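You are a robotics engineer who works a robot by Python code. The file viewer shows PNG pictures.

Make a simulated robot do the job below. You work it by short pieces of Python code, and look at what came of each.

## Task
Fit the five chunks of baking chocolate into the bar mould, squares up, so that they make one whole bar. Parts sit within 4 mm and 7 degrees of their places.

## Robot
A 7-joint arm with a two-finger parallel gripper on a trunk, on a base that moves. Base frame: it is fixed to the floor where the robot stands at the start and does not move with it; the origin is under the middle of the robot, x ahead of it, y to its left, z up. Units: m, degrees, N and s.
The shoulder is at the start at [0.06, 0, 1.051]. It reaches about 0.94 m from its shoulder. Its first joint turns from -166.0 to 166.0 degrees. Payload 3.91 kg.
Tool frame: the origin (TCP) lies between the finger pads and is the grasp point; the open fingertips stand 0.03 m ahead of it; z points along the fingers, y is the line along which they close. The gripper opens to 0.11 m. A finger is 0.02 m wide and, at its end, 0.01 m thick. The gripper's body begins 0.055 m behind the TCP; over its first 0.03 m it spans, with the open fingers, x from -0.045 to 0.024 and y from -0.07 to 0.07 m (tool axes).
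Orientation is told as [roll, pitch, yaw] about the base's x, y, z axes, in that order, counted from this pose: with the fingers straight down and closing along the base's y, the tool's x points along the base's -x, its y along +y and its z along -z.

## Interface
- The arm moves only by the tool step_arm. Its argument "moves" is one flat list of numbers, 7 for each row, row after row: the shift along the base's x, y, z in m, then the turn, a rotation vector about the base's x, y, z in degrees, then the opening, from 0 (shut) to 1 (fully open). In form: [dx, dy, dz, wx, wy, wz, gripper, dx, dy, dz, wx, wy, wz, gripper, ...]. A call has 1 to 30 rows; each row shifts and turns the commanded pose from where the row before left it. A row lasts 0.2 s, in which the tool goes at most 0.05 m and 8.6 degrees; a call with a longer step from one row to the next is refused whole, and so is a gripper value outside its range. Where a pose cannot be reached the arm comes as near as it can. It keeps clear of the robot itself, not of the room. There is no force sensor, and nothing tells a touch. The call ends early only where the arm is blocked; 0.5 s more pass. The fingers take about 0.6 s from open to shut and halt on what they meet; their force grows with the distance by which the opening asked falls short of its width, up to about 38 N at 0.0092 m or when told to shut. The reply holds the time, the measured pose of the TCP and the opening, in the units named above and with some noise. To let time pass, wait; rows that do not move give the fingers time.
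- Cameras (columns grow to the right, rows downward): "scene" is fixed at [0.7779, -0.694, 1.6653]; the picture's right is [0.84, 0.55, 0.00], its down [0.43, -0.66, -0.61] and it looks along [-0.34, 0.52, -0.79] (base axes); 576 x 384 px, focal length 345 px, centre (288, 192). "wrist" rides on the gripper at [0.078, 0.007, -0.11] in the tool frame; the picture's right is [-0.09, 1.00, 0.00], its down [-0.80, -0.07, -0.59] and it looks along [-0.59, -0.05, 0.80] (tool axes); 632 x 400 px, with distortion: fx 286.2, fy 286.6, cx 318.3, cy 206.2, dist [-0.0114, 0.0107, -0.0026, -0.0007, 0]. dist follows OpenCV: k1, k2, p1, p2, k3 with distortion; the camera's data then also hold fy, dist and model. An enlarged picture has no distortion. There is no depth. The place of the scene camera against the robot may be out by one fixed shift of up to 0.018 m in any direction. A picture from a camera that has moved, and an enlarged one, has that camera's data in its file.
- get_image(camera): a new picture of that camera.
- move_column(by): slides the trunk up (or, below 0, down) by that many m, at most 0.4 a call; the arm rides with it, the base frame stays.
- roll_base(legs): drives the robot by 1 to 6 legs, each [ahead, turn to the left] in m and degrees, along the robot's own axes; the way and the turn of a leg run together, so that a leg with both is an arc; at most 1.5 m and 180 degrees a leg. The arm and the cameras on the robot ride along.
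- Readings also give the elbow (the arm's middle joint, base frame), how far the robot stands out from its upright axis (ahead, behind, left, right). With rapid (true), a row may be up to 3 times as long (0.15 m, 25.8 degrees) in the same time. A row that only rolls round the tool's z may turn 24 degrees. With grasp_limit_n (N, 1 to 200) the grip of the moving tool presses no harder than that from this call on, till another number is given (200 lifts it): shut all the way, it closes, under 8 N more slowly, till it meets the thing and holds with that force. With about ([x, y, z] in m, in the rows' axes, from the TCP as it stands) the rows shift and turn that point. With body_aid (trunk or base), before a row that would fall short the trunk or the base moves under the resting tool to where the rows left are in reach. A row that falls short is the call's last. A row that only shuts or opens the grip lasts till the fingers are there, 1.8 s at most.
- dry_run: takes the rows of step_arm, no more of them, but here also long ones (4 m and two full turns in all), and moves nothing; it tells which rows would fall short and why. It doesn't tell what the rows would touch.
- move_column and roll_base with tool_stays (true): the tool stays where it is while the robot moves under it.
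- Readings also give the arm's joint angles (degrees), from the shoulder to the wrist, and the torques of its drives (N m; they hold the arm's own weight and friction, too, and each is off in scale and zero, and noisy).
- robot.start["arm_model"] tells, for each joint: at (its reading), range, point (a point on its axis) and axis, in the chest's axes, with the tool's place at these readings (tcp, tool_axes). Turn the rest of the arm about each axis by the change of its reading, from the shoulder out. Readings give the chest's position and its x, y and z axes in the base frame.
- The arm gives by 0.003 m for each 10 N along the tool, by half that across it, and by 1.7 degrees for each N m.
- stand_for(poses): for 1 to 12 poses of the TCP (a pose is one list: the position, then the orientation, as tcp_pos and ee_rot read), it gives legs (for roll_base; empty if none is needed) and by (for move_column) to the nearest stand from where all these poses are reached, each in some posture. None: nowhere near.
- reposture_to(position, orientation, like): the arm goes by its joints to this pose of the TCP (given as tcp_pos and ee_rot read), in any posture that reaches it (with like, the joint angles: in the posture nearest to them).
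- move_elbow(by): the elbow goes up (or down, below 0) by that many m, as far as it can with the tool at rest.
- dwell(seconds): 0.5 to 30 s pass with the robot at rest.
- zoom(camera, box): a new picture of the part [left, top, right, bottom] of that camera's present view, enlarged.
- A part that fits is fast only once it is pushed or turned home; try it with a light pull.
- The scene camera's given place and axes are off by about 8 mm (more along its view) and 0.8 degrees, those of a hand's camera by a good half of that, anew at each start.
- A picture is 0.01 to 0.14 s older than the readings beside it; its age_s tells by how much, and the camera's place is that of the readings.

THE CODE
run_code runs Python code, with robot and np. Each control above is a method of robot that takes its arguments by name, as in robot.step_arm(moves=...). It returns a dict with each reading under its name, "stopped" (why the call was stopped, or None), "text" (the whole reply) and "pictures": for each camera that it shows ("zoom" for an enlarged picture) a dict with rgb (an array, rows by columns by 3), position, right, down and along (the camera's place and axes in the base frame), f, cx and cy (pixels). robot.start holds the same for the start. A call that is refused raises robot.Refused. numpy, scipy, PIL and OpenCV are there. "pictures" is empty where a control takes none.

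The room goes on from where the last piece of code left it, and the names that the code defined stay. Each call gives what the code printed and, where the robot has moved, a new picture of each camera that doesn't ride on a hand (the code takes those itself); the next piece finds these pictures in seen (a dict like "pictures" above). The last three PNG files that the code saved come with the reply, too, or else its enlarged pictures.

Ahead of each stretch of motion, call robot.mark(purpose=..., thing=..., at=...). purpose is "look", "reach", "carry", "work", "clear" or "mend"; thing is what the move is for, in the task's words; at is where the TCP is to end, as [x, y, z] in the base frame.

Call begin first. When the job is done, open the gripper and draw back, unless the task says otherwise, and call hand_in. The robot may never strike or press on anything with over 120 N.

Request:
begin()

```text
The code runs in /workdir/runs/start0.
t: 0.0
tcp_pos: [0.1545, -0.2942, 1.1116]
ee_rot: [0.0, 0.0, -0.1]
opening: 0.11
joint angles: [18.1, -14.3, -46.1, 124.6, -11.2, 65.8, -58.6]
joint torques: [-0.27, -1.83, 2.0, -7.44, 0.03, -0.02, 0.05]
elbow: [-0.0126, -0.0024, 1.4256]
trunk travel left (down, up): [-0.496, 0.114]
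robot x, y, heading: [0.0034, 0.0007, 0.0]
stands out: [0.25, 0.25, 0.258, 0.364]
chest position: [-0.0001, -0.0003, 1.0518]
chest axes: [[1.0, 0.0, 0.0], [0.0, 1.0, 0.0], [0.0, 0.0, 1.0]]
at 0 s; pictures: scene
```

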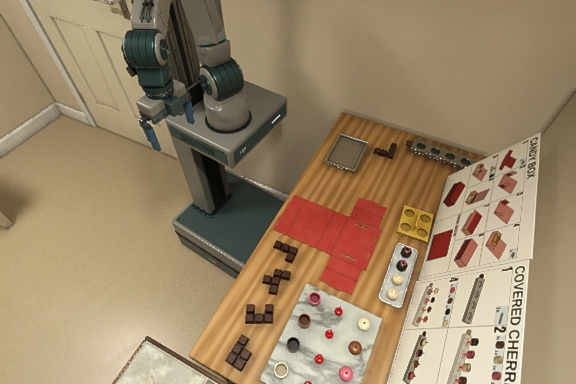

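```python
print(robot.start.keys())
print({k:v for k,v in robot.start.items() if k not in('pictures',)})
from PIL import Image
p=robot.start['pictures']['scene']
print({k:v for k,v in p.items() if k!='rgb'})
z1=robot.zoom(camera='scene',box=[310,115,410,182])
z2=robot.zoom(camera='scene',box=[230,230,326,294])
z3=robot.zoom(camera='scene',box=[205,296,325,376])
for i,z in enumerate((z1,z2,z3)):
    q=z['pictures']['zoom']; print({k:v for k,v in q.items() if k!='rgb'}, q['rgb'].shape)
    Image.fromarray(q['rgb']).save(f'z{i}.png')
```

```text
dict_keys(['stopped', 'text', 't', 'tcp_pos', 'ee_rot', 'opening', 'joint angles', 'joint torques', 'elbow', 'trunk travel left (down, up)', 'robot x, y, heading', 'stands out', 'chest position', 'chest axes', 'pictures', 'arm_model'])
{'stopped': None, 'text': 't: 0.0\ntcp_pos: [0.1545, -0.2942, 1.1116]\nee_rot: [0.0, 0.0, -0.1]\nopening: 0.11\njoint angles: [18.1, -14.3, -46.1, 124.6, -11.2, 65.8, -58.6]\njoint torques: [-0.27, -1.83, 2.0, -7.44, 0.03, -0.02, 0.05]\nelbow: [-0.0126, -0.0024, 1.4256]\ntrunk travel left (down, up): [-0.496, 0.114]\nrobot x, y, heading: [0.0034, 0.0007, 0.0]\nstands out: [0.25, 0.25, 0.258, 0.364]\nchest position: [-0.0001, -0.0003, 1.0518]\nchest axes: [[1.0, 0.0, 0.0], [0.0, 1.0, 0.0], [0.0, 0.0, 1.0]]', 't': 0.0, 'tcp_pos': [0.1545, -0.2942, 1.1116], 'ee_rot': [0.0, 0.0, -0.1], 'opening': 0.11, 'joint angles': [18.1, -14.3, -46.1, 124.6, -11.2, 65.8, -58.6], 'joint torques': [-0.27, -1.83, 2.0, -7.44, 0.03, -0.02, 0.05], 'elbow': [-0.0126, -0.0024, 1.4256], 'trunk travel left (down, up)': [-0.496, 0.114], 'robot x, y, heading': [0.0034, 0.0007, 0.0], 'stands out': [0.25, 0.25, 0.258, 0.364], 'chest position': [-0.0001, -0.0003, 1.0518], 'chest axes': [[1.0, 0.0, 0.0], [0.0, 1.0, 0.0], [0.0, 0.0,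 1.0]], 'arm_model': {'at': [18.05, -14.26, -46.12, 124.64, -11.23, 65.78, -58.61], 'range': [[-164.0, 164.0], [-84.0, 118.0], [-147.0, 147.0], [2.0, 147.0], [-164.0, 164.0], [-115.0, 115.0], [-172.0, 172.0]], 'point': [[0.06, 0.0, -0.1599], [0.06, 0.0, 0.0001], [0.0333, 0.0087, 0.1105], [-0.0133, -0.0048, 0.3748], [0.0416, -0.1088, 0.3627], [0.1546, -0.2941, 0.265], [0.1546, -0.2941, 0.195]], 'axis': [[0.0, 0.0, -1.0], [0.3099, 0.9508, 0.0], [-0.2342, 0.0763, 0.9692], [0.879, 0.4426, 0.1775], [0.4749, -0.7785, -0.4104], [0.8537, 0.5207, 0.0], [-0.0001, 0.0, -1.0]], 'slides': [False, False, False, False, False, False, False], 'tcp': [0.1546, -0.2941, 0.06], 'tool_axes': [[-1.0, 0.0001, 0.0001], [0.0001, 1.0, 0.0], [-0.0001, 0.0, -1.0]]}}
{'position': array([ 0.7779, -0.694 ,  1.6653]), 'right': array([0.8383, 0.5452, 0.    ]), 'down': array([ 0.4299, -0.6611, -0.615 ]), 'along': array([-0.3353,  0.5156, -0.7885]), 'f': 345.3, 'cx': 288.0, 'cy': 192.0, 'age_s': 0.12}
{'position': array([ 0.7779, -0.694 ,  1.6653]), 'right': array([0.8383, 0.5452, 0.    ]), 'down': array([ 0.4299, -0.6611, -0.615 ]), 'along': array([-0.3353,  0.5156, -0.7885]), 'f': 1979.1, 'cx': -124.7, 'cy': 441.3, 'age_s': 0.12} (384, 576, 3)
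{'position': array([ 0.7779, -0.694 ,  1.6653]), 'right': array([0.8383, 0.5452, 0.    ]), 'down': array([ 0.4299, -0.6611, -0.615 ]), 'along': array([-0.3353,  0.5156, -0.7885]), 'f': 2071.9, 'cx': 348.0, 'cy': -228.0, 'age_s': 0.12} (384, 576, 3)
{'position': array([ 0.7779, -0.694 ,  1.6653]), 'right': array([0.8383, 0.5452, 0.    ]), 'down': array([ 0.4299, -0.6611, -0.615 ]), 'along': array([-0.3353,  0.5156, -0.7885]), 'f': 1657.5, 'cx': 398.4, 'cy': -499.2, 'age_s': 0.12} (384, 576, 3)
at 0 s; pictures: z0.png, z1.png, z2.png
```

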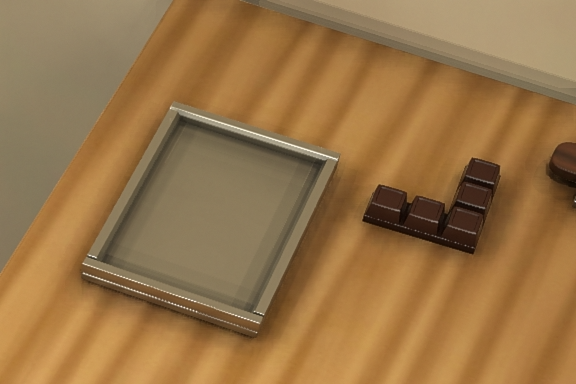

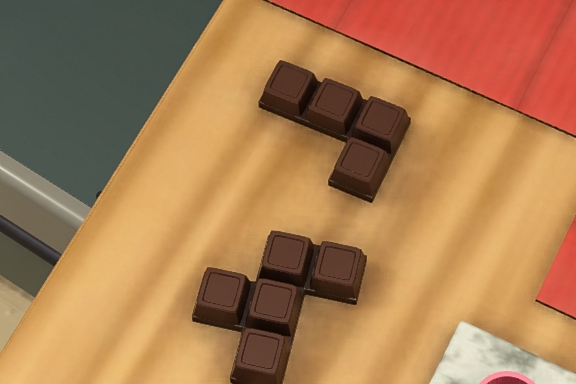

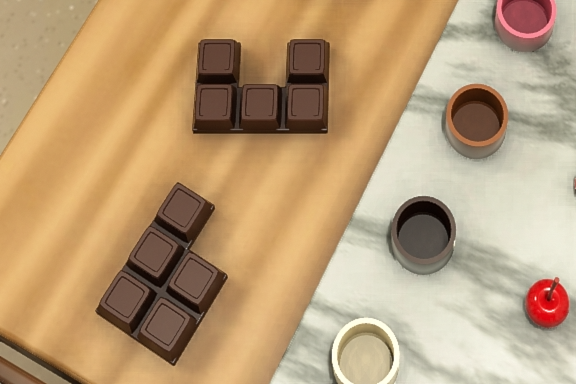

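```python
w=robot.get_image(camera='wrist')
q=w['pictures']['wrist']; print({k:v for k,v in q.items() if k!='rgb'})
Image.fromarray(q['rgb']).resize((1264,800),Image.LANCZOS).save('w0.png')
s=robot.get_image(camera='scene')['pictures']['scene']
Image.fromarray(s['rgb']).resize((1440,960),Image.LANCZOS).save('s0.png')
```

```text
{'position': array([ 0.0776, -0.2867,  1.2217]), 'right': array([8.810e-02, 9.961e-01, 8.000e-04]), 'down': array([ 0.8008, -0.0714,  0.5947]), 'along': array([ 0.5924, -0.0518, -0.804 ]), 'f': 286.2, 'cx': 318.3, 'cy': 206.2, 'fy': 286.6, 'dist': array([-0.0114,  0.0107, -0.0026, -0.0007,  0.    ]), 'model': 'radial', 'age_s': 0.102}
at 0 s; pictures: w0.png, s0.png
```

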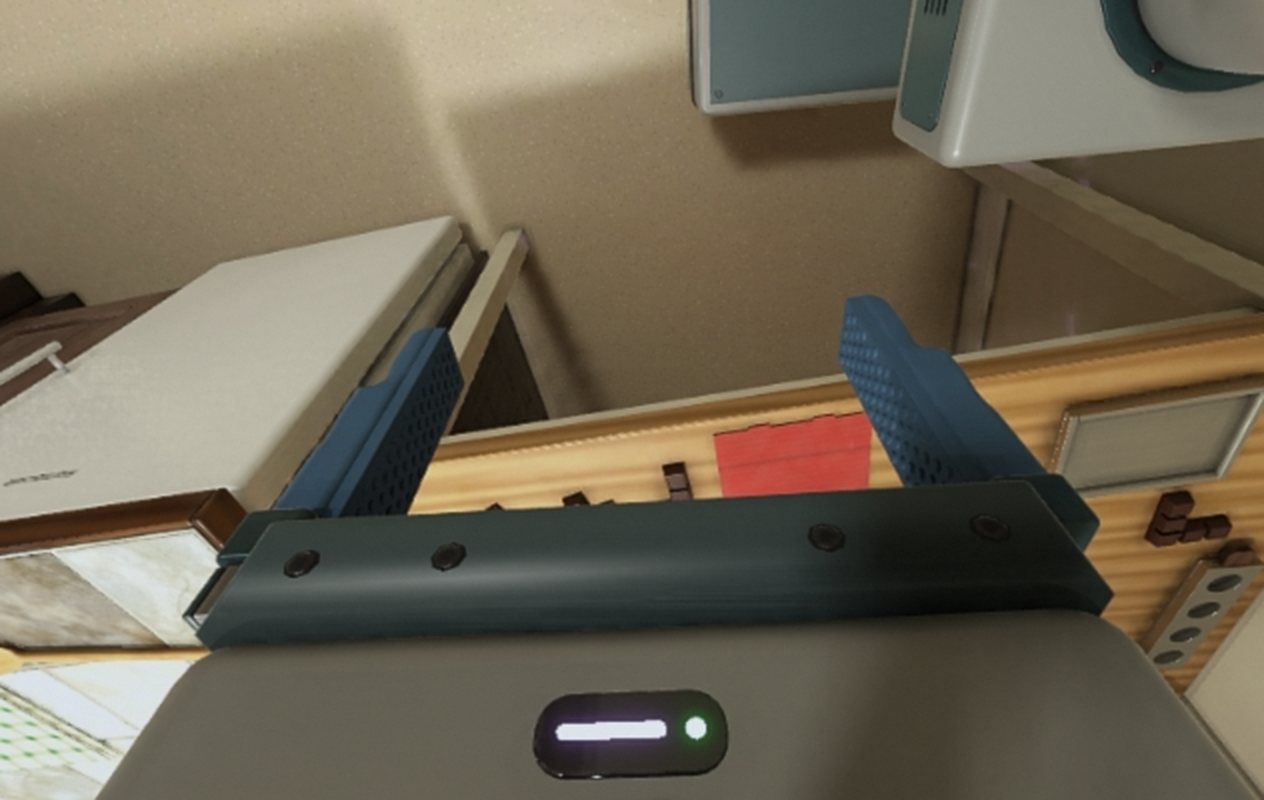

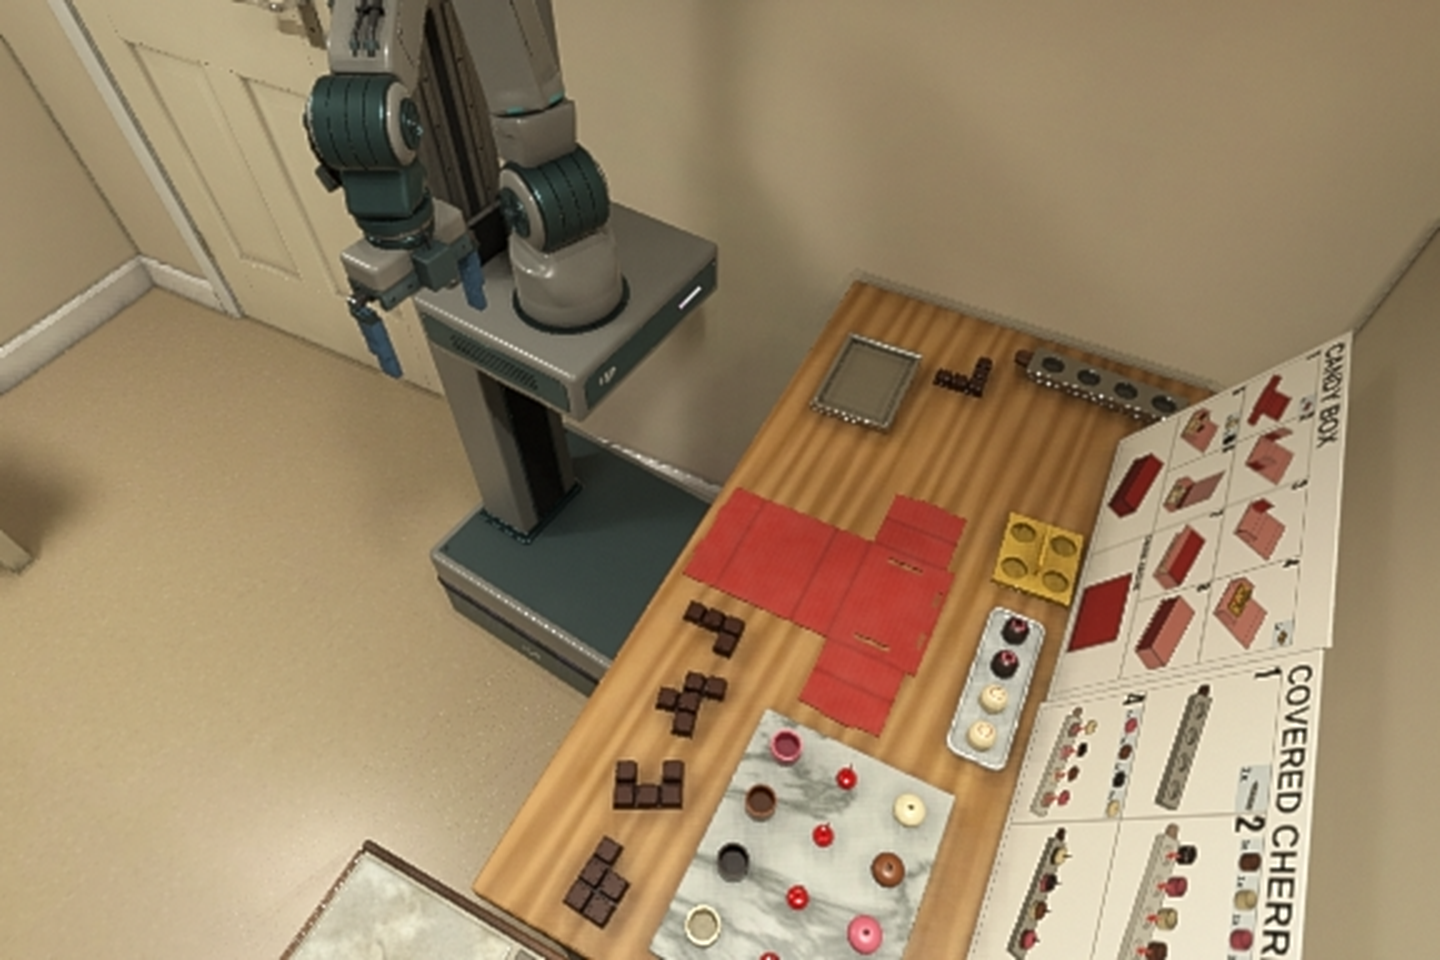

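```python
import cv2, pickle
def ray(p,u,v):
    if p.get('dist') is not None and np.any(p['dist']):
        K=np.array([[p['f'],0,p['cx']],[0,p['fy'],p['cy']],[0,0,1]])
        x,y=cv2.undistortPoints(np.array([[[u,v]]],float),K,np.array(p['dist']))[0,0]
    else:
        x=(u-p['cx'])/p['f']; y=(v-p['cy'])/p.get('fy',p['f'])
    d=p['right']*x+p['down']*y+p['along']
    return d/np.linalg.norm(d)
def onz(p,u,v,z):
    d=ray(p,u,v); t=(z-p['position'][2])/d[2]; return p['position']+t*d
def proj(p,X):
    X=np.atleast_2d(X)-p['position']
    c=np.stack([X@p['right'],X@p['down'],X@p['along']],1)
    x=c[:,0]/c[:,2]; y=c[:,1]/c[:,2]
    if p.get('dist') is not None and np.any(p['dist']):
        k1,k2,p1,p2,k3=p['dist']; r2=x*x+y*y; k=1+k1*r2+k2*r2*r2+k3*r2**3
        x,y=x*k+2*p1*x*y+p2*(r2+2*x*x), y*k+p1*(r2+2*y*y)+2*p2*x*y
    return np.stack([x*p['f']+p['cx'],y*p.get('fy',p['f'])+p['cy']],1)
def tri(obs):
    A=np.zeros((3,3));b=np.zeros(3)
    for p,u,v in obs:
        d=ray(p,u,v);M=np.eye(3)-np.outer(d,d);A+=M;b+=M@p['position']
    X=np.linalg.solve(A,b)
    return X,[np.linalg.norm(np.cross(X-p['position'],ray(p,u,v))) for p,u,v in obs]
def zoom(cam,box):
    return robot.zoom(camera=cam,box=[int(b) for b in box])['pictures']['zoom']
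def save(p,name,s=1):
    im=Image.fromarray(p['rgb'] if isinstance(p,dict) else p)
    if s!=1: im=im.resize((int(im.width*s),int(im.height*s)),Image.BICUBIC)
    im.save(name)
wa=zoom('wrist',[505,175,632,290]); wb=zoom('wrist',[320,190,450,260]); sb=zoom('scene',[265,185,361,249])
for n,p in (('wa',wa),('wb',wb),('sb',sb)):
    print({k:v for k,v in p.items() if k!='rgb'},p['rgb'].shape); save(p,n+'.png',2)
sm=z1['pictures']['zoom']; sLF=z2['pictures']['zoom']; sUP=z3['pictures']['zoom']; w0=q
```

```text
{'position': array([ 0.0776, -0.2867,  1.2217]), 'right': array([8.810e-02, 9.961e-01, 8.000e-04]), 'down': array([ 0.8008, -0.0714,  0.5947]), 'along': array([ 0.5924, -0.0518, -0.804 ]), 'f': 979.0, 'cx': -494.8, 'cy': 105.7, 'age_s': 0.102} (396, 632, 3)
{'position': array([ 0.0776, -0.2867,  1.2217]), 'right': array([8.810e-02, 9.961e-01, 8.000e-04]), 'down': array([ 0.8008, -0.0714,  0.5947]), 'along': array([ 0.5924, -0.0518, -0.804 ]), 'f': 1385.1, 'cx': -8.2, 'cy': 105.8, 'age_s': 0.102} (396, 632, 3)
{'position': array([ 0.7779, -0.694 ,  1.6653]), 'right': array([0.8383, 0.5452, 0.    ]), 'down': array([ 0.4299, -0.6611, -0.615 ]), 'along': array([-0.3353,  0.5156, -0.7885]), 'f': 2071.9, 'cx': 138.0, 'cy': 42.0, 'age_s': 0.12} (384, 576, 3)
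at 0 s; pictures: wa.png, wb.png, sb.png
```

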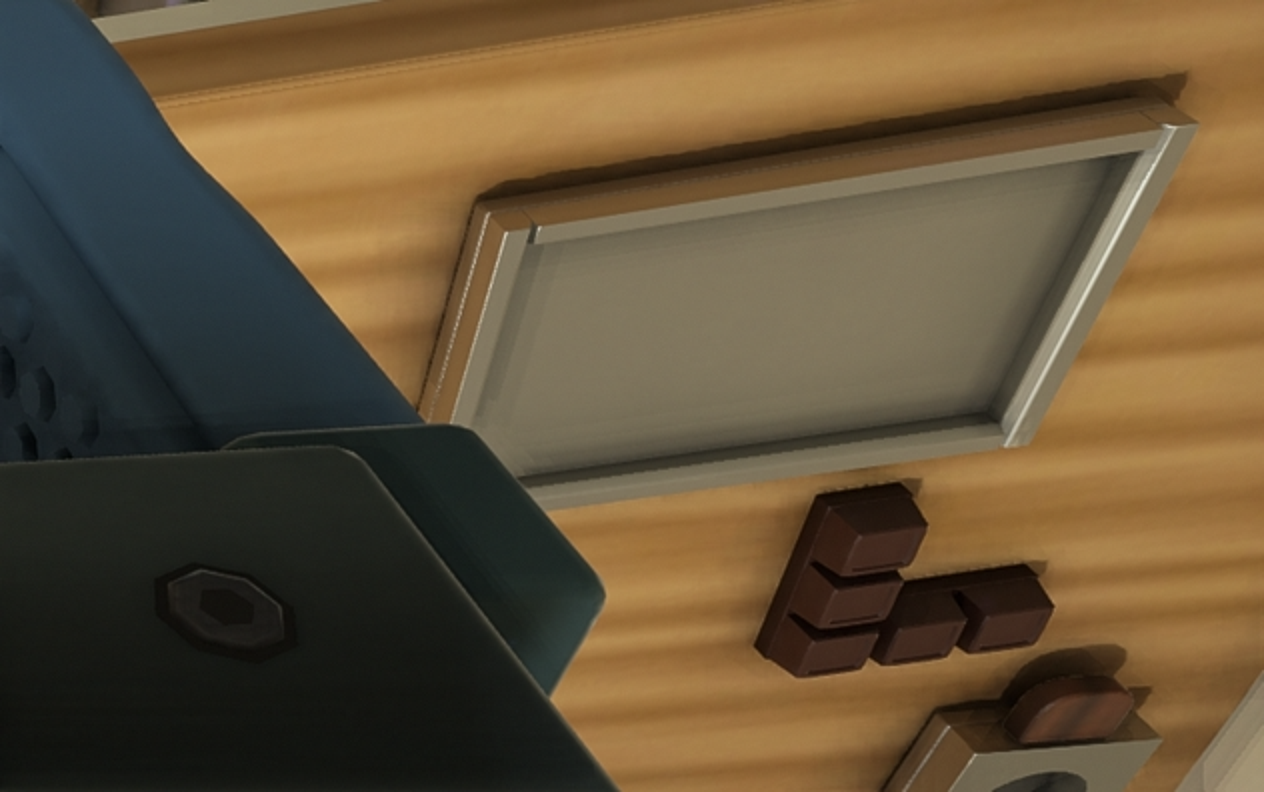

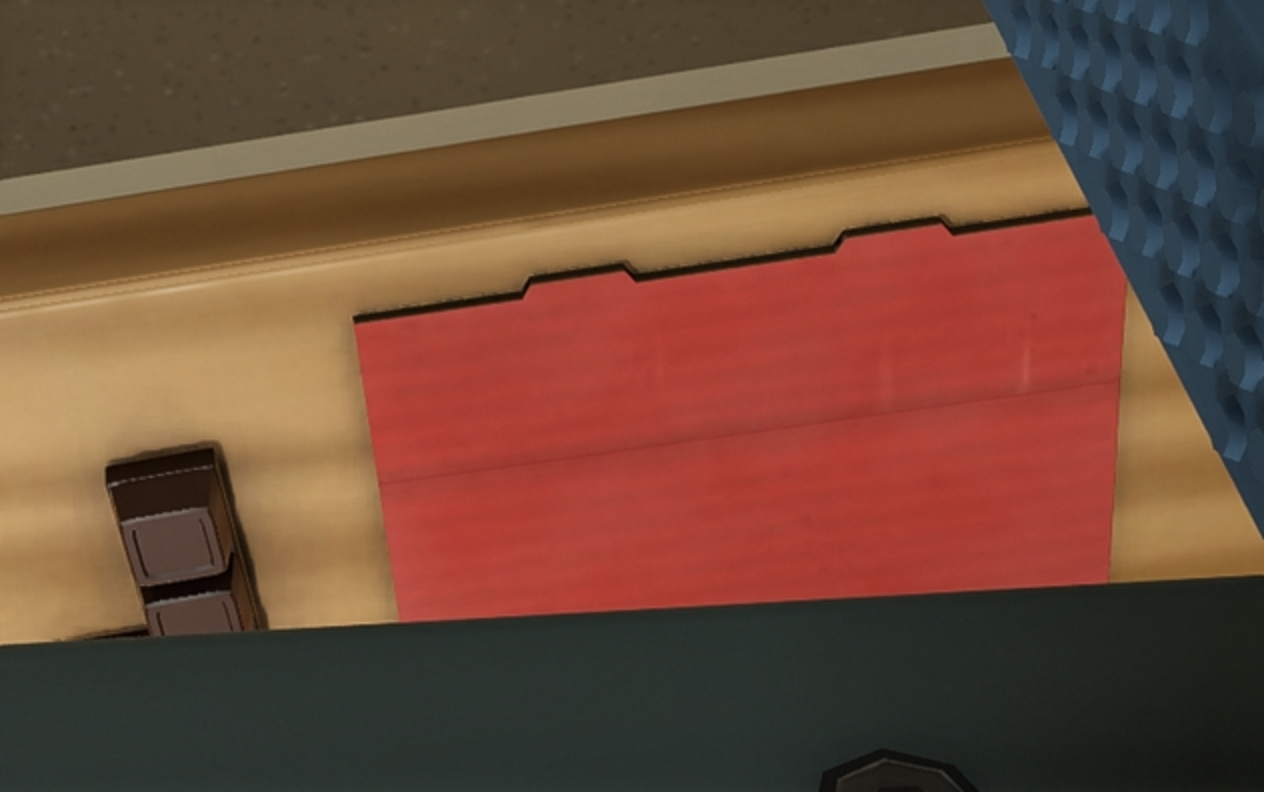

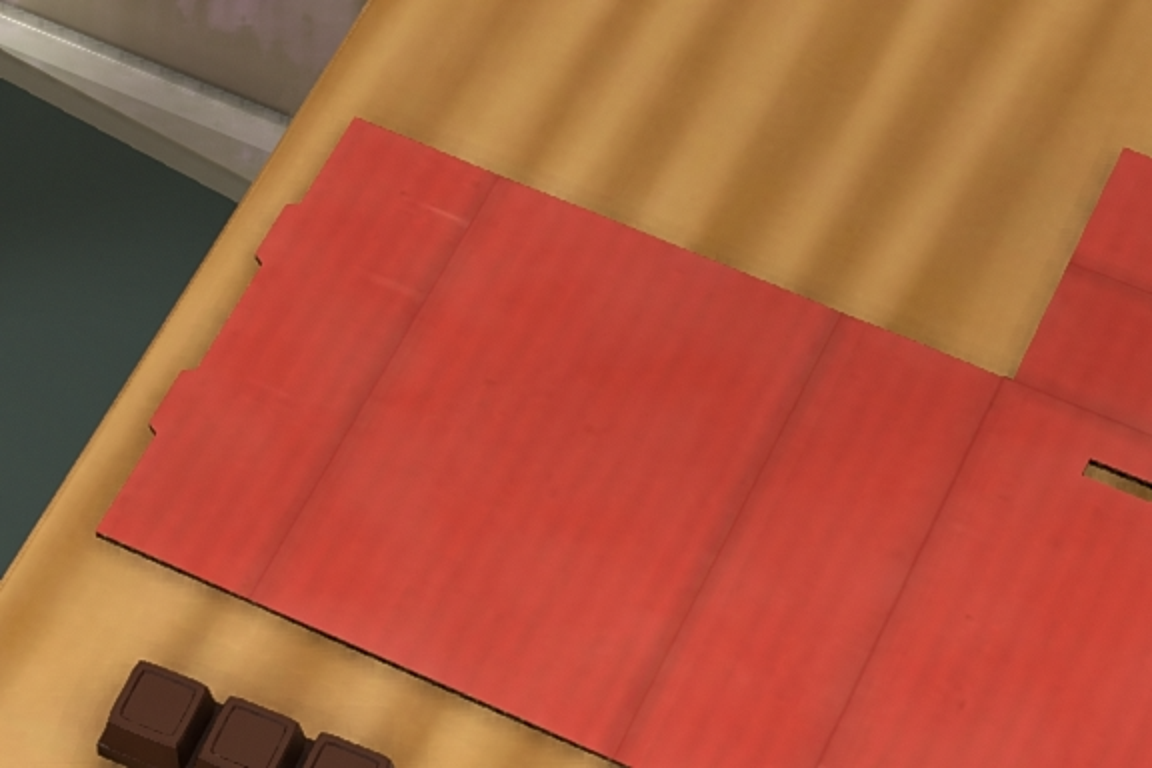

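```python
print('card',tri([(wb,355/2,323/2),(sb,97/2,533/2)]))
print('card2',tri([(wb,381/2,484/2),(sb,252/2,596/2)]))
print('card3',tri([(wb,1119/2,380/2),(sb,497/2,177/2)]))
print('Ltop',tri([(wb,174/2,545/2),(sLF,289,82)]))
print('m1',tri([(wa,1197/2,125/2),(sm,172,102)]))
print('m2',tri([(wa,1027/2,444/2),(sm,340,155)]))
print('m3',tri([(wa,505/2,233/2),(sm,83,262)]))
print('Vcorner bottom',tri([(wa,755/2,645/2),(sm,473,254)]))
print('V bottom',tri([(wa,817/2,495/2),(sm,362,220)]))
save(sm,'a.png',2);save(sLF,'b.png',2);save(sUP,'c.png',2)
```

```text
card (array([ 0.43994542, -0.24781039,  0.77280071]), [np.float64(0.006989507338975158), np.float64(0.006989507338975182)])
card2 (array([ 0.48333921, -0.2428182 ,  0.77482356]), [np.float64(0.006985107883811461), np.float64(0.006985107883811483)])
card3 (array([ 0.46562975, -0.09322304,  0.77476611]), [np.float64(0.010684123844481754), np.float64(0.01068412384448185)])
Ltop (array([ 0.48540304, -0.28764623,  0.78784487]), [np.float64(0.006341539654047793), np.float64(0.006341539654047845)])
m1 (array([0.40894473, 0.23678785, 0.7930952 ]), [np.float64(0.01631995656529484), np.float64(0.016319956565294808)])
m2 (array([0.52214756, 0.25136056, 0.79315042]), [np.float64(0.016425830463578067), np.float64(0.016425830463578112)])
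m3 (array([0.43248458, 0.07890785, 0.79027542]), [np.float64(0.013157357506076934), np.float64(0.013157357506077182)])
Vcorner bottom (array([0.62529388, 0.23050643, 0.77810086]), [np.float64(0.015565929654074082), np.float64(0.01556592965407397)])
V bottom (array([0.55528534, 0.21947063, 0.77824703]), [np.float64(0.015343516781208438), np.float64(0.015343516781208306)])
at 0 s; pictures: a.png, b.png, c.png
```

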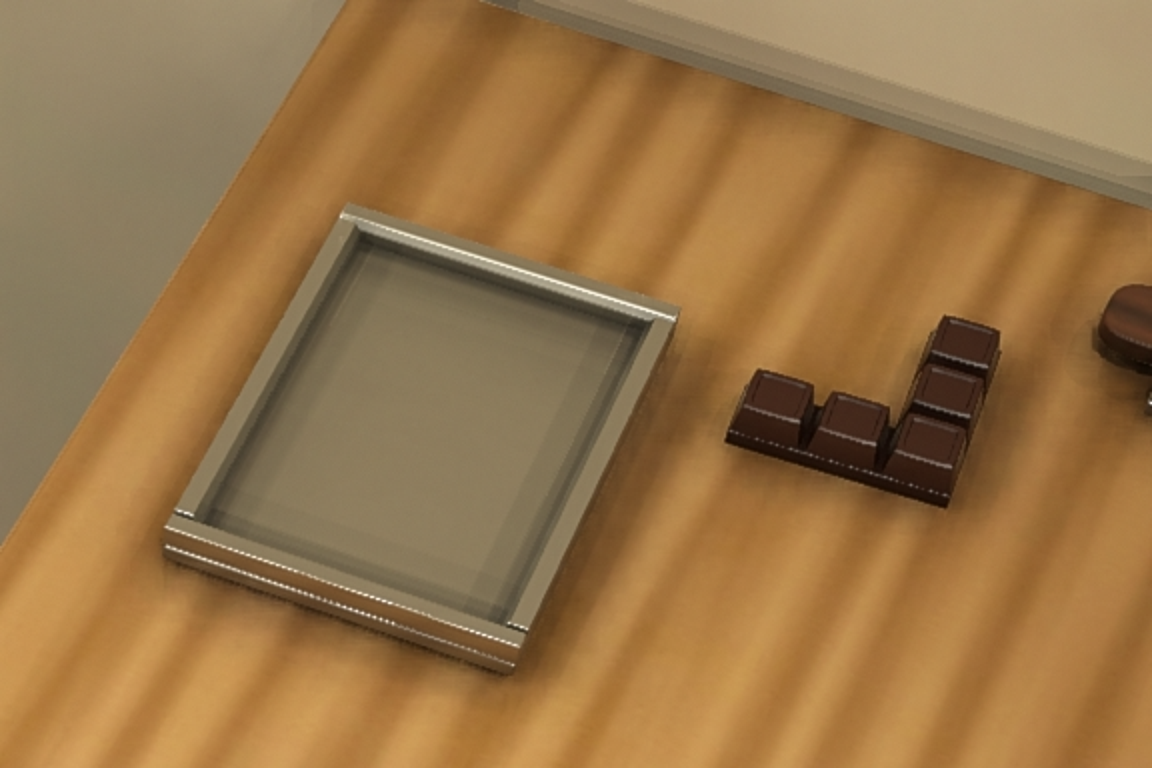

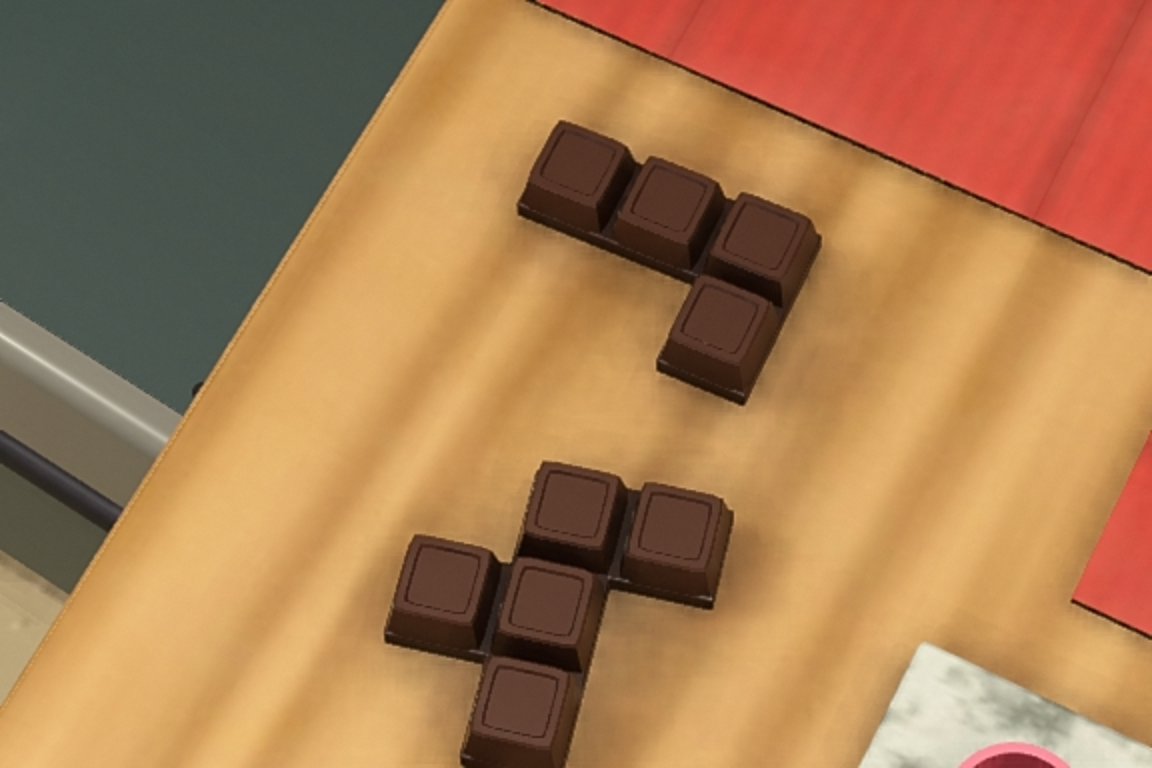

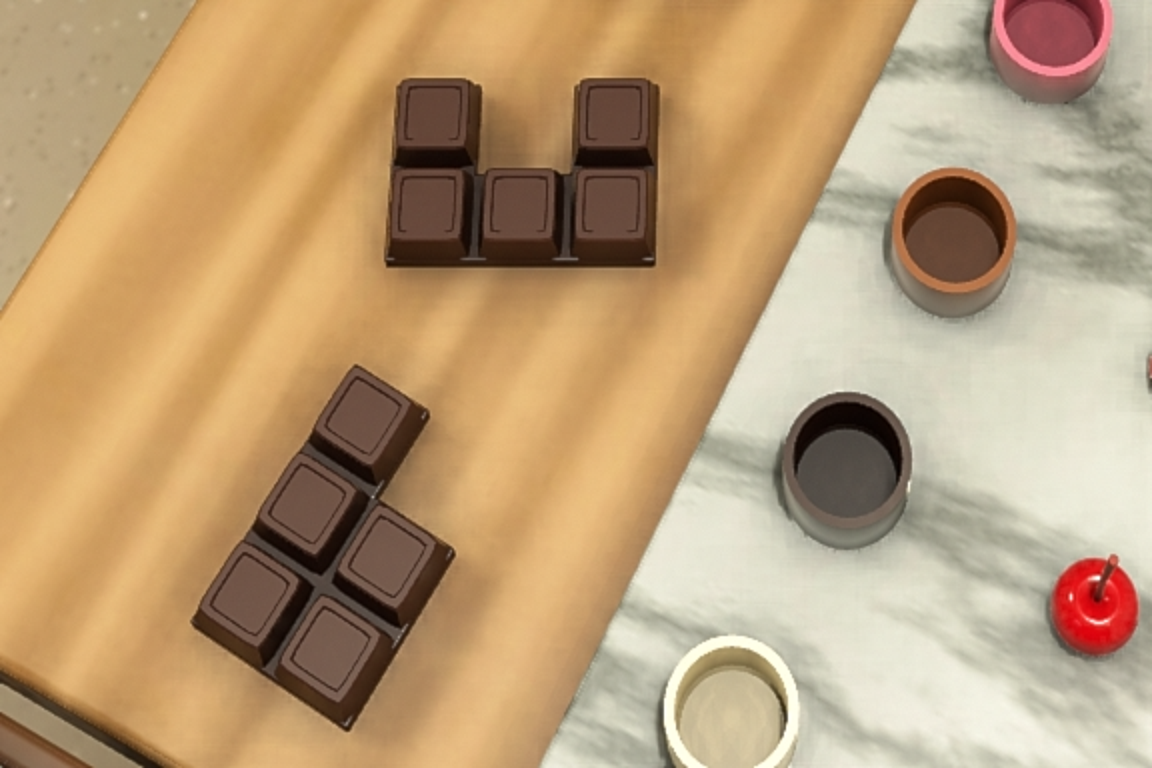

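```python
np.set_printoptions(precision=4,suppress=True,linewidth=160)
ZT=0.772
tops={'V':(sm,[(779,390),(856,414),(932,436),(949,385),(966,336)]),
'L':(sLF,[(578,164),(668,200),(761,236),(719,319)]),
'F':(sLF,[(574,503),(678,526),(546,603),(443,579),(521,702)]),
'U':(sUP,[(433,114),(427,205),(519,205),(612,205),(614,114)]),
'P':(sUP,[(364,413),(307,502),(248,594),(329,648),(388,555)])}
T={}
for k,(p,pts) in tops.items():
    T[k]=np.array([onz(p,u/2,v/2,ZT+0.018) for u,v in pts]); print(k,T[k][:,:2].tolist().__repr__()[:0]);print(T[k][:,:2]); print(np.linalg.norm(np.diff(T[k],axis=0),axis=1))
M=np.array([onz(sm,u/2,v/2,ZT+0.015) for u,v in [(344,204),(681,309),(519,645),(166,526)]]);print(M,np.linalg.norm(M-np.roll(M,1,0),axis=1))
Mi=np.array([onz(sm,u/2,v/2,ZT+0.015) for u,v in [(358,228),(656,321),(508,625),(193,518)]]);print(Mi,np.linalg.norm(Mi-np.roll(Mi,1,0),axis=1))
```

```text
V 
[[0.5677 0.2152]
 [0.5919 0.2185]
 [0.6153 0.2224]
 [0.6111 0.246 ]
 [0.6071 0.2693]]
[0.0245 0.0237 0.0239 0.0236]
L 
[[ 0.4848 -0.2952]
 [ 0.5082 -0.2916]
 [ 0.532  -0.2876]
 [ 0.5355 -0.3114]]
[0.0237 0.0241 0.024 ]
F 
[[ 0.533  -0.3681]
 [ 0.5558 -0.3599]
 [ 0.5412 -0.3914]
 [ 0.5186 -0.3993]
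 [ 0.5495 -0.4134]]
[0.0243 0.0347 0.0239 0.034 ]
U 
[[ 0.5289 -0.4882]
 [ 0.5419 -0.5082]
 [ 0.5621 -0.4951]
 [ 0.5824 -0.4819]
 [ 0.5691 -0.462 ]]
[0.0239 0.024  0.0243 0.0239]
P 
[[ 0.5598 -0.5582]
 [ 0.5608 -0.5826]
 [ 0.5618 -0.607 ]
 [ 0.5858 -0.6057]
 [ 0.585  -0.5813]]
[0.0244 0.0244 0.024  0.0244]
[[0.4136 0.2198 0.787 ]
 [0.526  0.2348 0.787 ]
 [0.5461 0.0786 0.787 ]
 [0.4352 0.0636 0.787 ]] [0.1577 0.1134 0.1574 0.1119]
[[0.4227 0.2122 0.787 ]
 [0.5217 0.2255 0.787 ]
 [0.5398 0.0839 0.787 ]
 [0.4404 0.071  0.787 ]] [0.1423 0.0999 0.1427 0.1003]
at 0 s; pictures: none, as the robot has not moved
```

```python
CELLS={'V':[(0,0),(1,0),(2,0),(2,1),(2,2)],'L':[(0,0),(1,0),(2,0),(2,-1)],'F':[(0,1),(1,1),(0,0),(-1,0),(0,-1)],'U':[(0,1),(0,0),(1,0),(2,0),(2,1)],'P':[(0,2),(0,1),(0,0),(1,0),(1,1)]}
def R2(a): a=np.radians(a); return np.array([[np.cos(a),-np.sin(a)],[np.sin(a),np.cos(a)]])
def fit2(c,X):
    c=np.array(c,float);cm=c.mean(0);Xm=X.mean(0);H=(c-cm).T@(X-Xm)
    a=np.degrees(np.arctan2(H[0,1]-H[1,0],H[0,0]+H[1,1]));s=np.sum(((c-cm)@R2(a).T)*(X-Xm))/np.sum((c-cm)**2)
    o=Xm-s*R2(a)@cm; return o,a,s,np.abs(o+s*c@R2(a).T-X).max()
P0={}
for k in CELLS: P0[k]=fit2(CELLS[k],T[k][:,:2]); print(k,P0[k])
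pl={}
for k,c in CELLS.items():
    pl[k]=[]
    for r in range(4):
        cc=np.rint(np.array(c)@R2(90*r).T).astype(int)
        for i in range(-4,8):
            for j in range(-4,9):
                d=cc+[i,j]
                if d.min()>=0 and d[:,0].max()<4 and d[:,1].max()<6: pl[k].append((r,(i,j),frozenset(map(tuple,d))))
sols=[]
def rec(ks,used,cur):
    if not ks: sols.append(dict(cur));return
    for p in pl[ks[0]]:
        if not(p[2]&used): rec(ks[1:],used|p[2],cur+[(ks[0],p)])
rec(list(CELLS),frozenset(),[])
for s in sols:
    print({k:(v[0]*90,v[1],round((v[0]*90+7.5-P0[k][1]+180)%360-180)) for k,v in s.items()})
    for j in range(5,-1,-1): print(' '.join(next(k for k in s if (i,j) in s[k][2]) for i in range(4)))
```

```text
V (array([0.568 , 0.2148]), np.float64(9.247700942747981), np.float64(0.023798959148825675), np.float64(0.00038454647566077416))
L (array([ 0.4848, -0.2952]), np.float64(8.97361364337837), np.float64(0.023850977658597228), np.float64(0.000138690957937615))
F (array([ 0.5413, -0.391 ]), np.float64(20.034561693805458), np.float64(0.024177750118335527), np.float64(0.0004293175049959741))
U (array([ 0.542 , -0.5082]), np.float64(33.10548833468441), np.float64(0.024031621448898907), np.float64(0.0001413151442552496))
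P (array([ 0.5618, -0.6068]), np.float64(2.3707718662997186), np.float64(0.024282928073340686), np.float64(0.0002217408645104335))
{'V': (90, (3, 3), 88), 'L': (270, (3, 2), -91), 'F': (90, (1, 4), 77), 'U': (0, (0, 2), -26), 'P': (270, (0, 1), -85)}
F V V V
F F F V
U F U V
U U U L
P P P L
P P L L
{'V': (270, (0, 2), -92), 'L': (90, (0, 3), 89), 'F': (270, (2, 1), -103), 'U': (180, (3, 3), 154), 'P': (90, (3, 4), 95)}
L L P P
L P P P
L U U U
V U F U
V F F F
V V V F
at 0 s; pictures: none, as the robot has not moved
```

```python
s0=s
for n,(u,v,z) in {'tbl far-left corner':(856,281,ZT),'tbl near corner':(473,888,ZT),'tbl back':(1215,392,ZT),'cab corner':(366,843,0.88),'base fr':(437,552,0.2),'skirt':(712,497,0.0),'skirt top':(712,487,0.09),'skirt top2':(600,437,0.09),'room corner':(148,287,0),'chest fr':(580,382,0.89),'chest fl':(716,243,0.89),'poster top':(1353,332,1.05)}.items():
    print(n,onz(s0,u/2.5,v/2.5,z))
print('cab',tri([(s0,366/2.5,843/2.5),(w0,228/2,490/2)]))
print('chest',tri([(s0,580/2.5,382/2.5),(w0,955/2,160/2)]))
for n,(u,v,z) in {'leg R':(513,232,0),'leg L':(985,160,0),'base corner':(700,110,0.2)}.items(): print(n,onz(w0,u/2,v/2,z))
poses=[[0.592,0.218,0.82,0,0,9],[0.51,0.19,0.82,0,0,97.5],[0.55,-0.413,0.82,0,0,20],[0.562,-0.495,0.82,0,0,-57],[0.562,-0.582,0.82,0,0,2.4],[0.562,-0.582,0.90,0,0,2.4],[0.508,-0.29,0.82,0,0,9],[0.46,0.11,0.82,0,0,-82.5]]
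print(robot.stand_for(poses=poses)['text'])
for p in poses:
    c=robot.start['tcp_pos']
    print(p,robot.dry_run(moves=[p[0]-c[0],p[1]-c[1],0,0,0,p[5],0.5,0,0,p[2]-c[2],0,0,0,0.5])['text'])
```

```text
Traceback (most recent call last):
  File "code7", line 3, in <module>
    print(n,onz(s0,u/2.5,v/2.5,z))
            ~~~^^^^^^^^^^^^^^^^^^
  File "code3", line 11, in onz
    d=ray(p,u,v); t=(z-p['position'][2])/d[2]; return p['position']+t*d
  File "code3", line 7, in ray
    x=(u-p['cx'])/p['f']; y=(v-p['cy'])/p.get('fy',p['f'])
         ~^^^^^^
KeyError: 'cx'
at 0 s; pictures: none, as the robot has not moved
```

```python
s0=robot.start['pictures']['scene']
for n,(u,v,z) in {'tbl far-left corner':(856,281,ZT),'tbl near corner':(473,888,ZT),'tbl back':(1215,392,ZT),'cab corner':(366,843,0.88),'base fr':(437,552,0.2),'skirt':(712,497,0.0),'skirt top':(712,487,0.09),'skirt top2':(600,437,0.09),'room corner':(148,287,0),'chest fr':(580,382,0.89),'chest fl':(716,243,0.89),'poster top':(1353,332,1.05)}.items():
    print(n,onz(s0,u/2.5,v/2.5,z))
print('cab',tri([(s0,366/2.5,843/2.5),(w0,228/2,490/2)]))
print('chest',tri([(s0,580/2.5,382/2.5),(w0,955/2,160/2)]))
for n,(u,v,z) in {'leg R':(513,232,0),'leg L':(985,160,0),'base corner':(700,110,0.2)}.items(): print(n,onz(w0,u/2,v/2,z))
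poses=[[0.592,0.218,0.82,0,0,9],[0.51,0.19,0.82,0,0,97.5],[0.55,-0.413,0.82,0,0,20],[0.562,-0.495,0.82,0,0,-57],[0.562,-0.582,0.82,0,0,2.4],[0.562,-0.582,0.90,0,0,2.4],[0.508,-0.29,0.82,0,0,9],[0.46,0.11,0.82,0,0,-82.5]]
print(robot.stand_for(poses=poses)['text'])
for p in poses:
    c=robot.start['tcp_pos']
    print(p,robot.dry_run(moves=[p[0]-c[0],p[1]-c[1],0,0,0,p[5],0.5,0,0,p[2]-c[2],0,0,0,0.5])['text'])
```

```text
tbl far-left corner [0.3603 0.3473 0.772 ]
tbl near corner [ 0.47  -0.655  0.772]
tbl back [0.9029 0.4083 0.772 ]
cab corner [ 0.4042 -0.6835  0.88  ]
base fr [-0.2241 -0.2024  0.2   ]
skirt [0.0819 0.3409 0.    ]
skirt top [0.1037 0.3089 0.09  ]
skirt top2 [-0.2058  0.2886  0.09  ]
room corner [-1.7466  0.0789  0.    ]
chest fr [ 0.2169 -0.1522  0.89  ]
chest fl [0.2058 0.175  0.89  ]
poster top [0.9632 0.2327 1.05  ]
cab (array([ 0.3971, -0.68  ,  0.8586]), [np.float64(0.004258766846754084), np.float64(0.004258766846754022)])
chest (array([ 0.1786, -0.1053,  0.8394]), [np.float64(0.009637903645874774), np.float64(0.00963790364587474)])
leg R [ 0.4743 -0.5878  0.    ]
leg L [0.415 0.387 0.   ]
base corner [ 0.2426 -0.1986  0.2   ]
legs: [[0.0, -45.0], [0.2121, 0.0], [0.0, 45.0]]
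by: 0.0
[0.592, 0.218, 0.82, 0, 0, 9] every row is in reach
[0.51, 0.19, 0.82, 0, 0, 97.5] every row is in reach
[0.55, -0.413, 0.82, 0, 0, 20] every row is in reach
[0.562, -0.495, 0.82, 0, 0, -57] would fall short: row 1, 2 (row 1: the arm is stretched; short by 0.021 m and 3.0 degrees; another posture of the arm reaches the last pose; with body_aid the robot looks for a place from which the rows are in reach)
[0.562, -0.582, 0.82, 0, 0, 2.4] would fall short: row 1, 2 (row 1: the arm is stretched; short by 0.086 m and 0.0 degrees; no clear posture reaches the last pose from here; it does with the base 0.2 m ahead and 0.0 to the left; it does with the tool turned by [-20.0, -22.0, 0.0] degrees about the base axes; with body_aid the robot looks for a place from which the rows are in reach)
[0.562, -0.582, 0.9, 0, 0, 2.4] would fall short: row 1, 2 (row 1: the arm is stretched; short by 0.086 m and 0.0 degrees; no clear posture reaches the last pose from here; it does with the base 0.2 m ahead and 0.0 to the left; it does with the tool turned by [-20.0, -22.0, 0.0] degrees about the base axes; with body_aid the robot looks for a place from which the rows are in reach)
[0.508, -0.29, 0.82, 0, 0, 9] every row is in reach
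[0.46, 0.11, 0.82, 0, 0, -82.5] every row is in reach
at 0 s; pictures: scene
```

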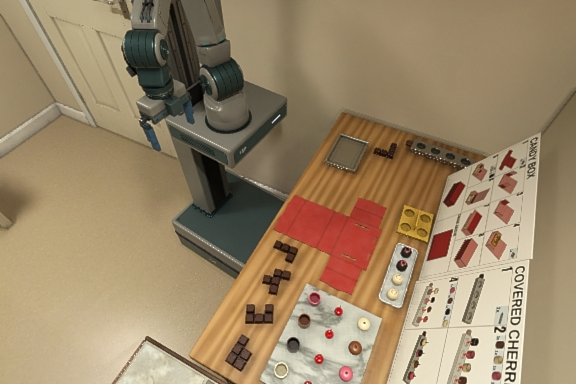

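```python
ba=zoom('scene',[160,150,310,290]); save(ba,'a.png',2)
bb=zoom('wrist',[330,0,632,190]); save(bb,'b.png',2)
bc=zoom('scene',[140,60,320,180]); save(bc,'c.png',2)
```

```text
at 0 s; pictures: a.png, b.png, c.png
```

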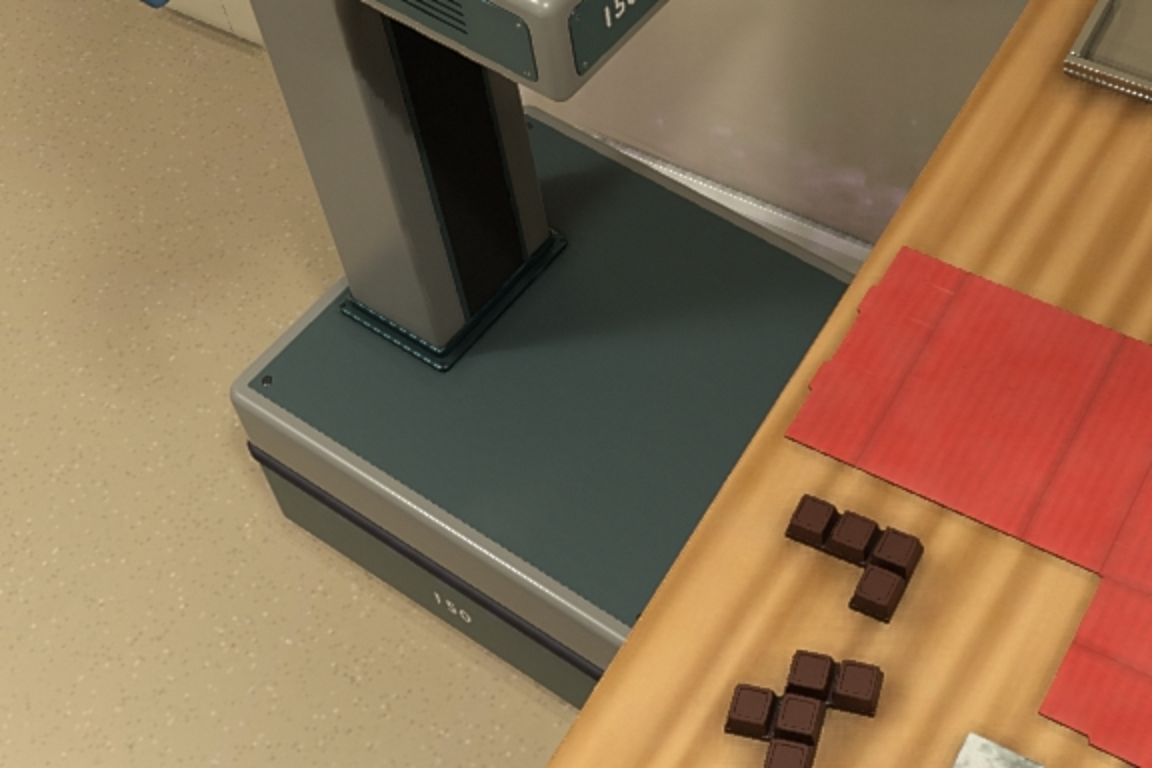

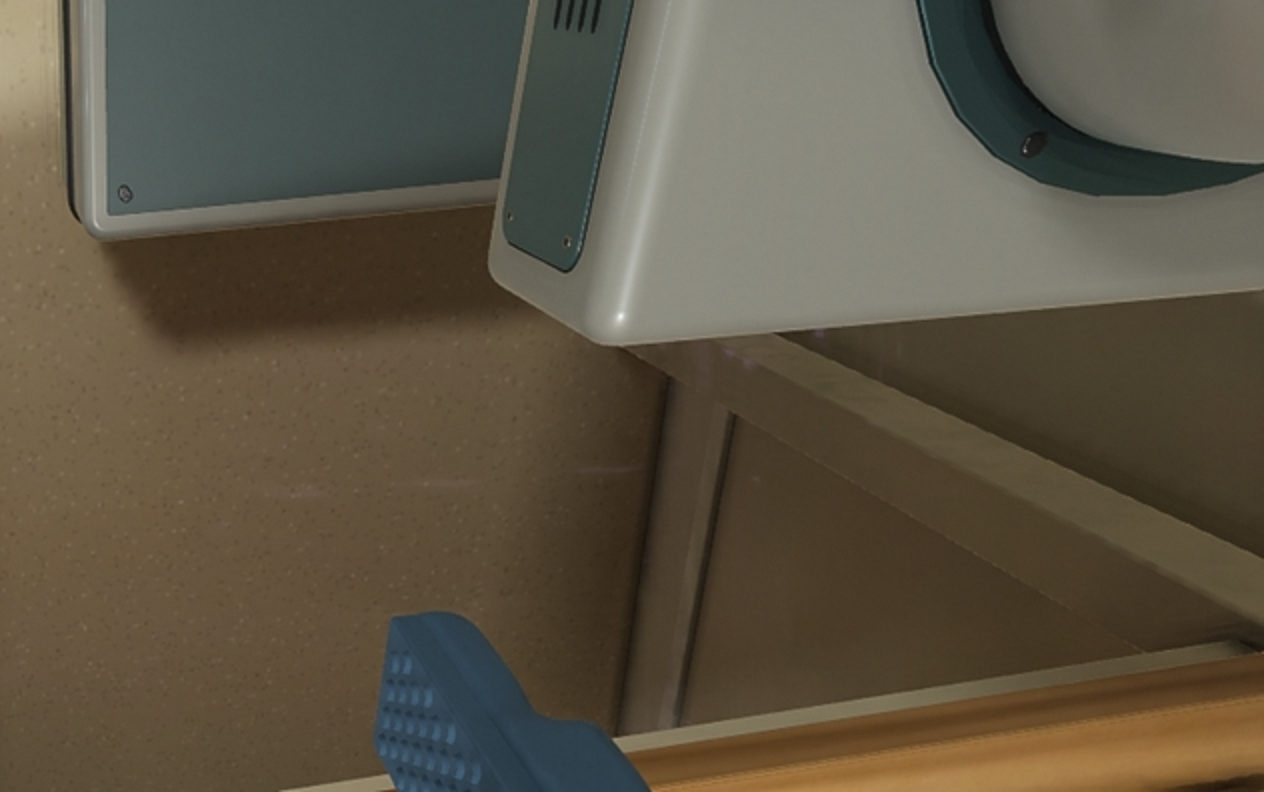

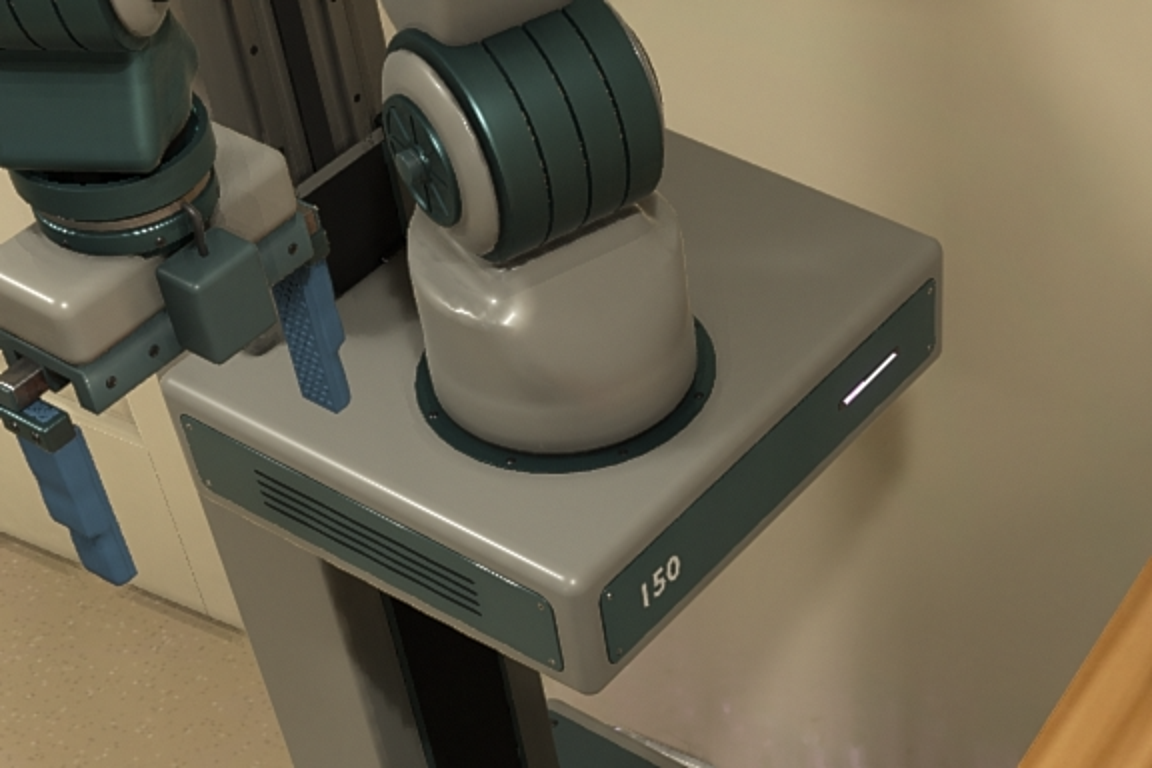

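```python
print('base screw',tri([(bb,125/2,193/2),(ba,641/2,618/2)]))
for z in (0.15,0.18,0.2):
    print(z,[onz(ba,u/2,v/2,z)[:2] for u,v in [(267,380),(641,618),(528,124),(535,107),(848,275)]],onz(bb,125/2,193/2,z))
print('skirt floor',onz(bb,668/2,380/2,0),onz(bb,619/2,735/2,0))
print('skirt top',onz(bb,735/2,415/2,0.1),onz(bb,680/2,722/2,0.1),[onz(ba,u/2,v/2,0.1) for u,v in [(600,135),(870,243)]])
print('chest screws',tri([(bb,567/2,242/2),(bc,541/2,606/2)]),tri([(bb,510/2,217/2),(bc,551/2,657/2)]))
print('chest left',onz(bc,930/2,289/2,0.82),onz(bc,930/2,348/2,0.78))
print('leg',onz(bb,1140/2,650/2,0.66),onz(bb,735/2,412/2,0.2))
```

```text
base screw (array([ 0.2199, -0.1758,  0.188 ]), [np.float64(0.009093676337898662), np.float64(0.009093676337898702)])
0.15 [array([-0.2481, -0.1676]), array([ 0.2024, -0.1714]), array([-0.2458,  0.2209]), array([-0.2549,  0.2437]), array([0.1486, 0.2394])] [ 0.2291 -0.163   0.15  ]
0.18 [array([-0.2278, -0.178 ]), array([ 0.2138, -0.1817]), array([-0.2256,  0.2028]), array([-0.2345,  0.2252]), array([0.161 , 0.2209])] [ 0.2248 -0.1665  0.18  ]
0.2 [array([-0.2142, -0.185 ]), array([ 0.2214, -0.1886]), array([-0.212 ,  0.1907]), array([-0.2208,  0.2128]), array([0.1693, 0.2086])] [ 0.222  -0.1688  0.2   ]
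skirt floor [0.4605 0.3866 0.    ] [0.8713 0.4367 0.    ]
skirt top [0.4663 0.4012 0.1   ] [0.7955 0.4393 0.1   ] [array([-0.2036,  0.2815,  0.1   ]), array([0.1242, 0.3174, 0.1   ])]
chest screws (array([ 0.1553, -0.1192,  0.8276]), [np.float64(0.008560513818649208), np.float64(0.008560513818649178)]) (array([ 0.1546, -0.1198,  0.7869]), [np.float64(0.007585473301563254), np.float64(0.007585473301563407)])
chest left [0.1778 0.2097 0.82  ] [0.1809 0.2045 0.78  ]
leg [0.414  0.3037 0.66  ] [0.4292 0.3391 0.2   ]
at 0 s; pictures: none, as the robot has not moved
```

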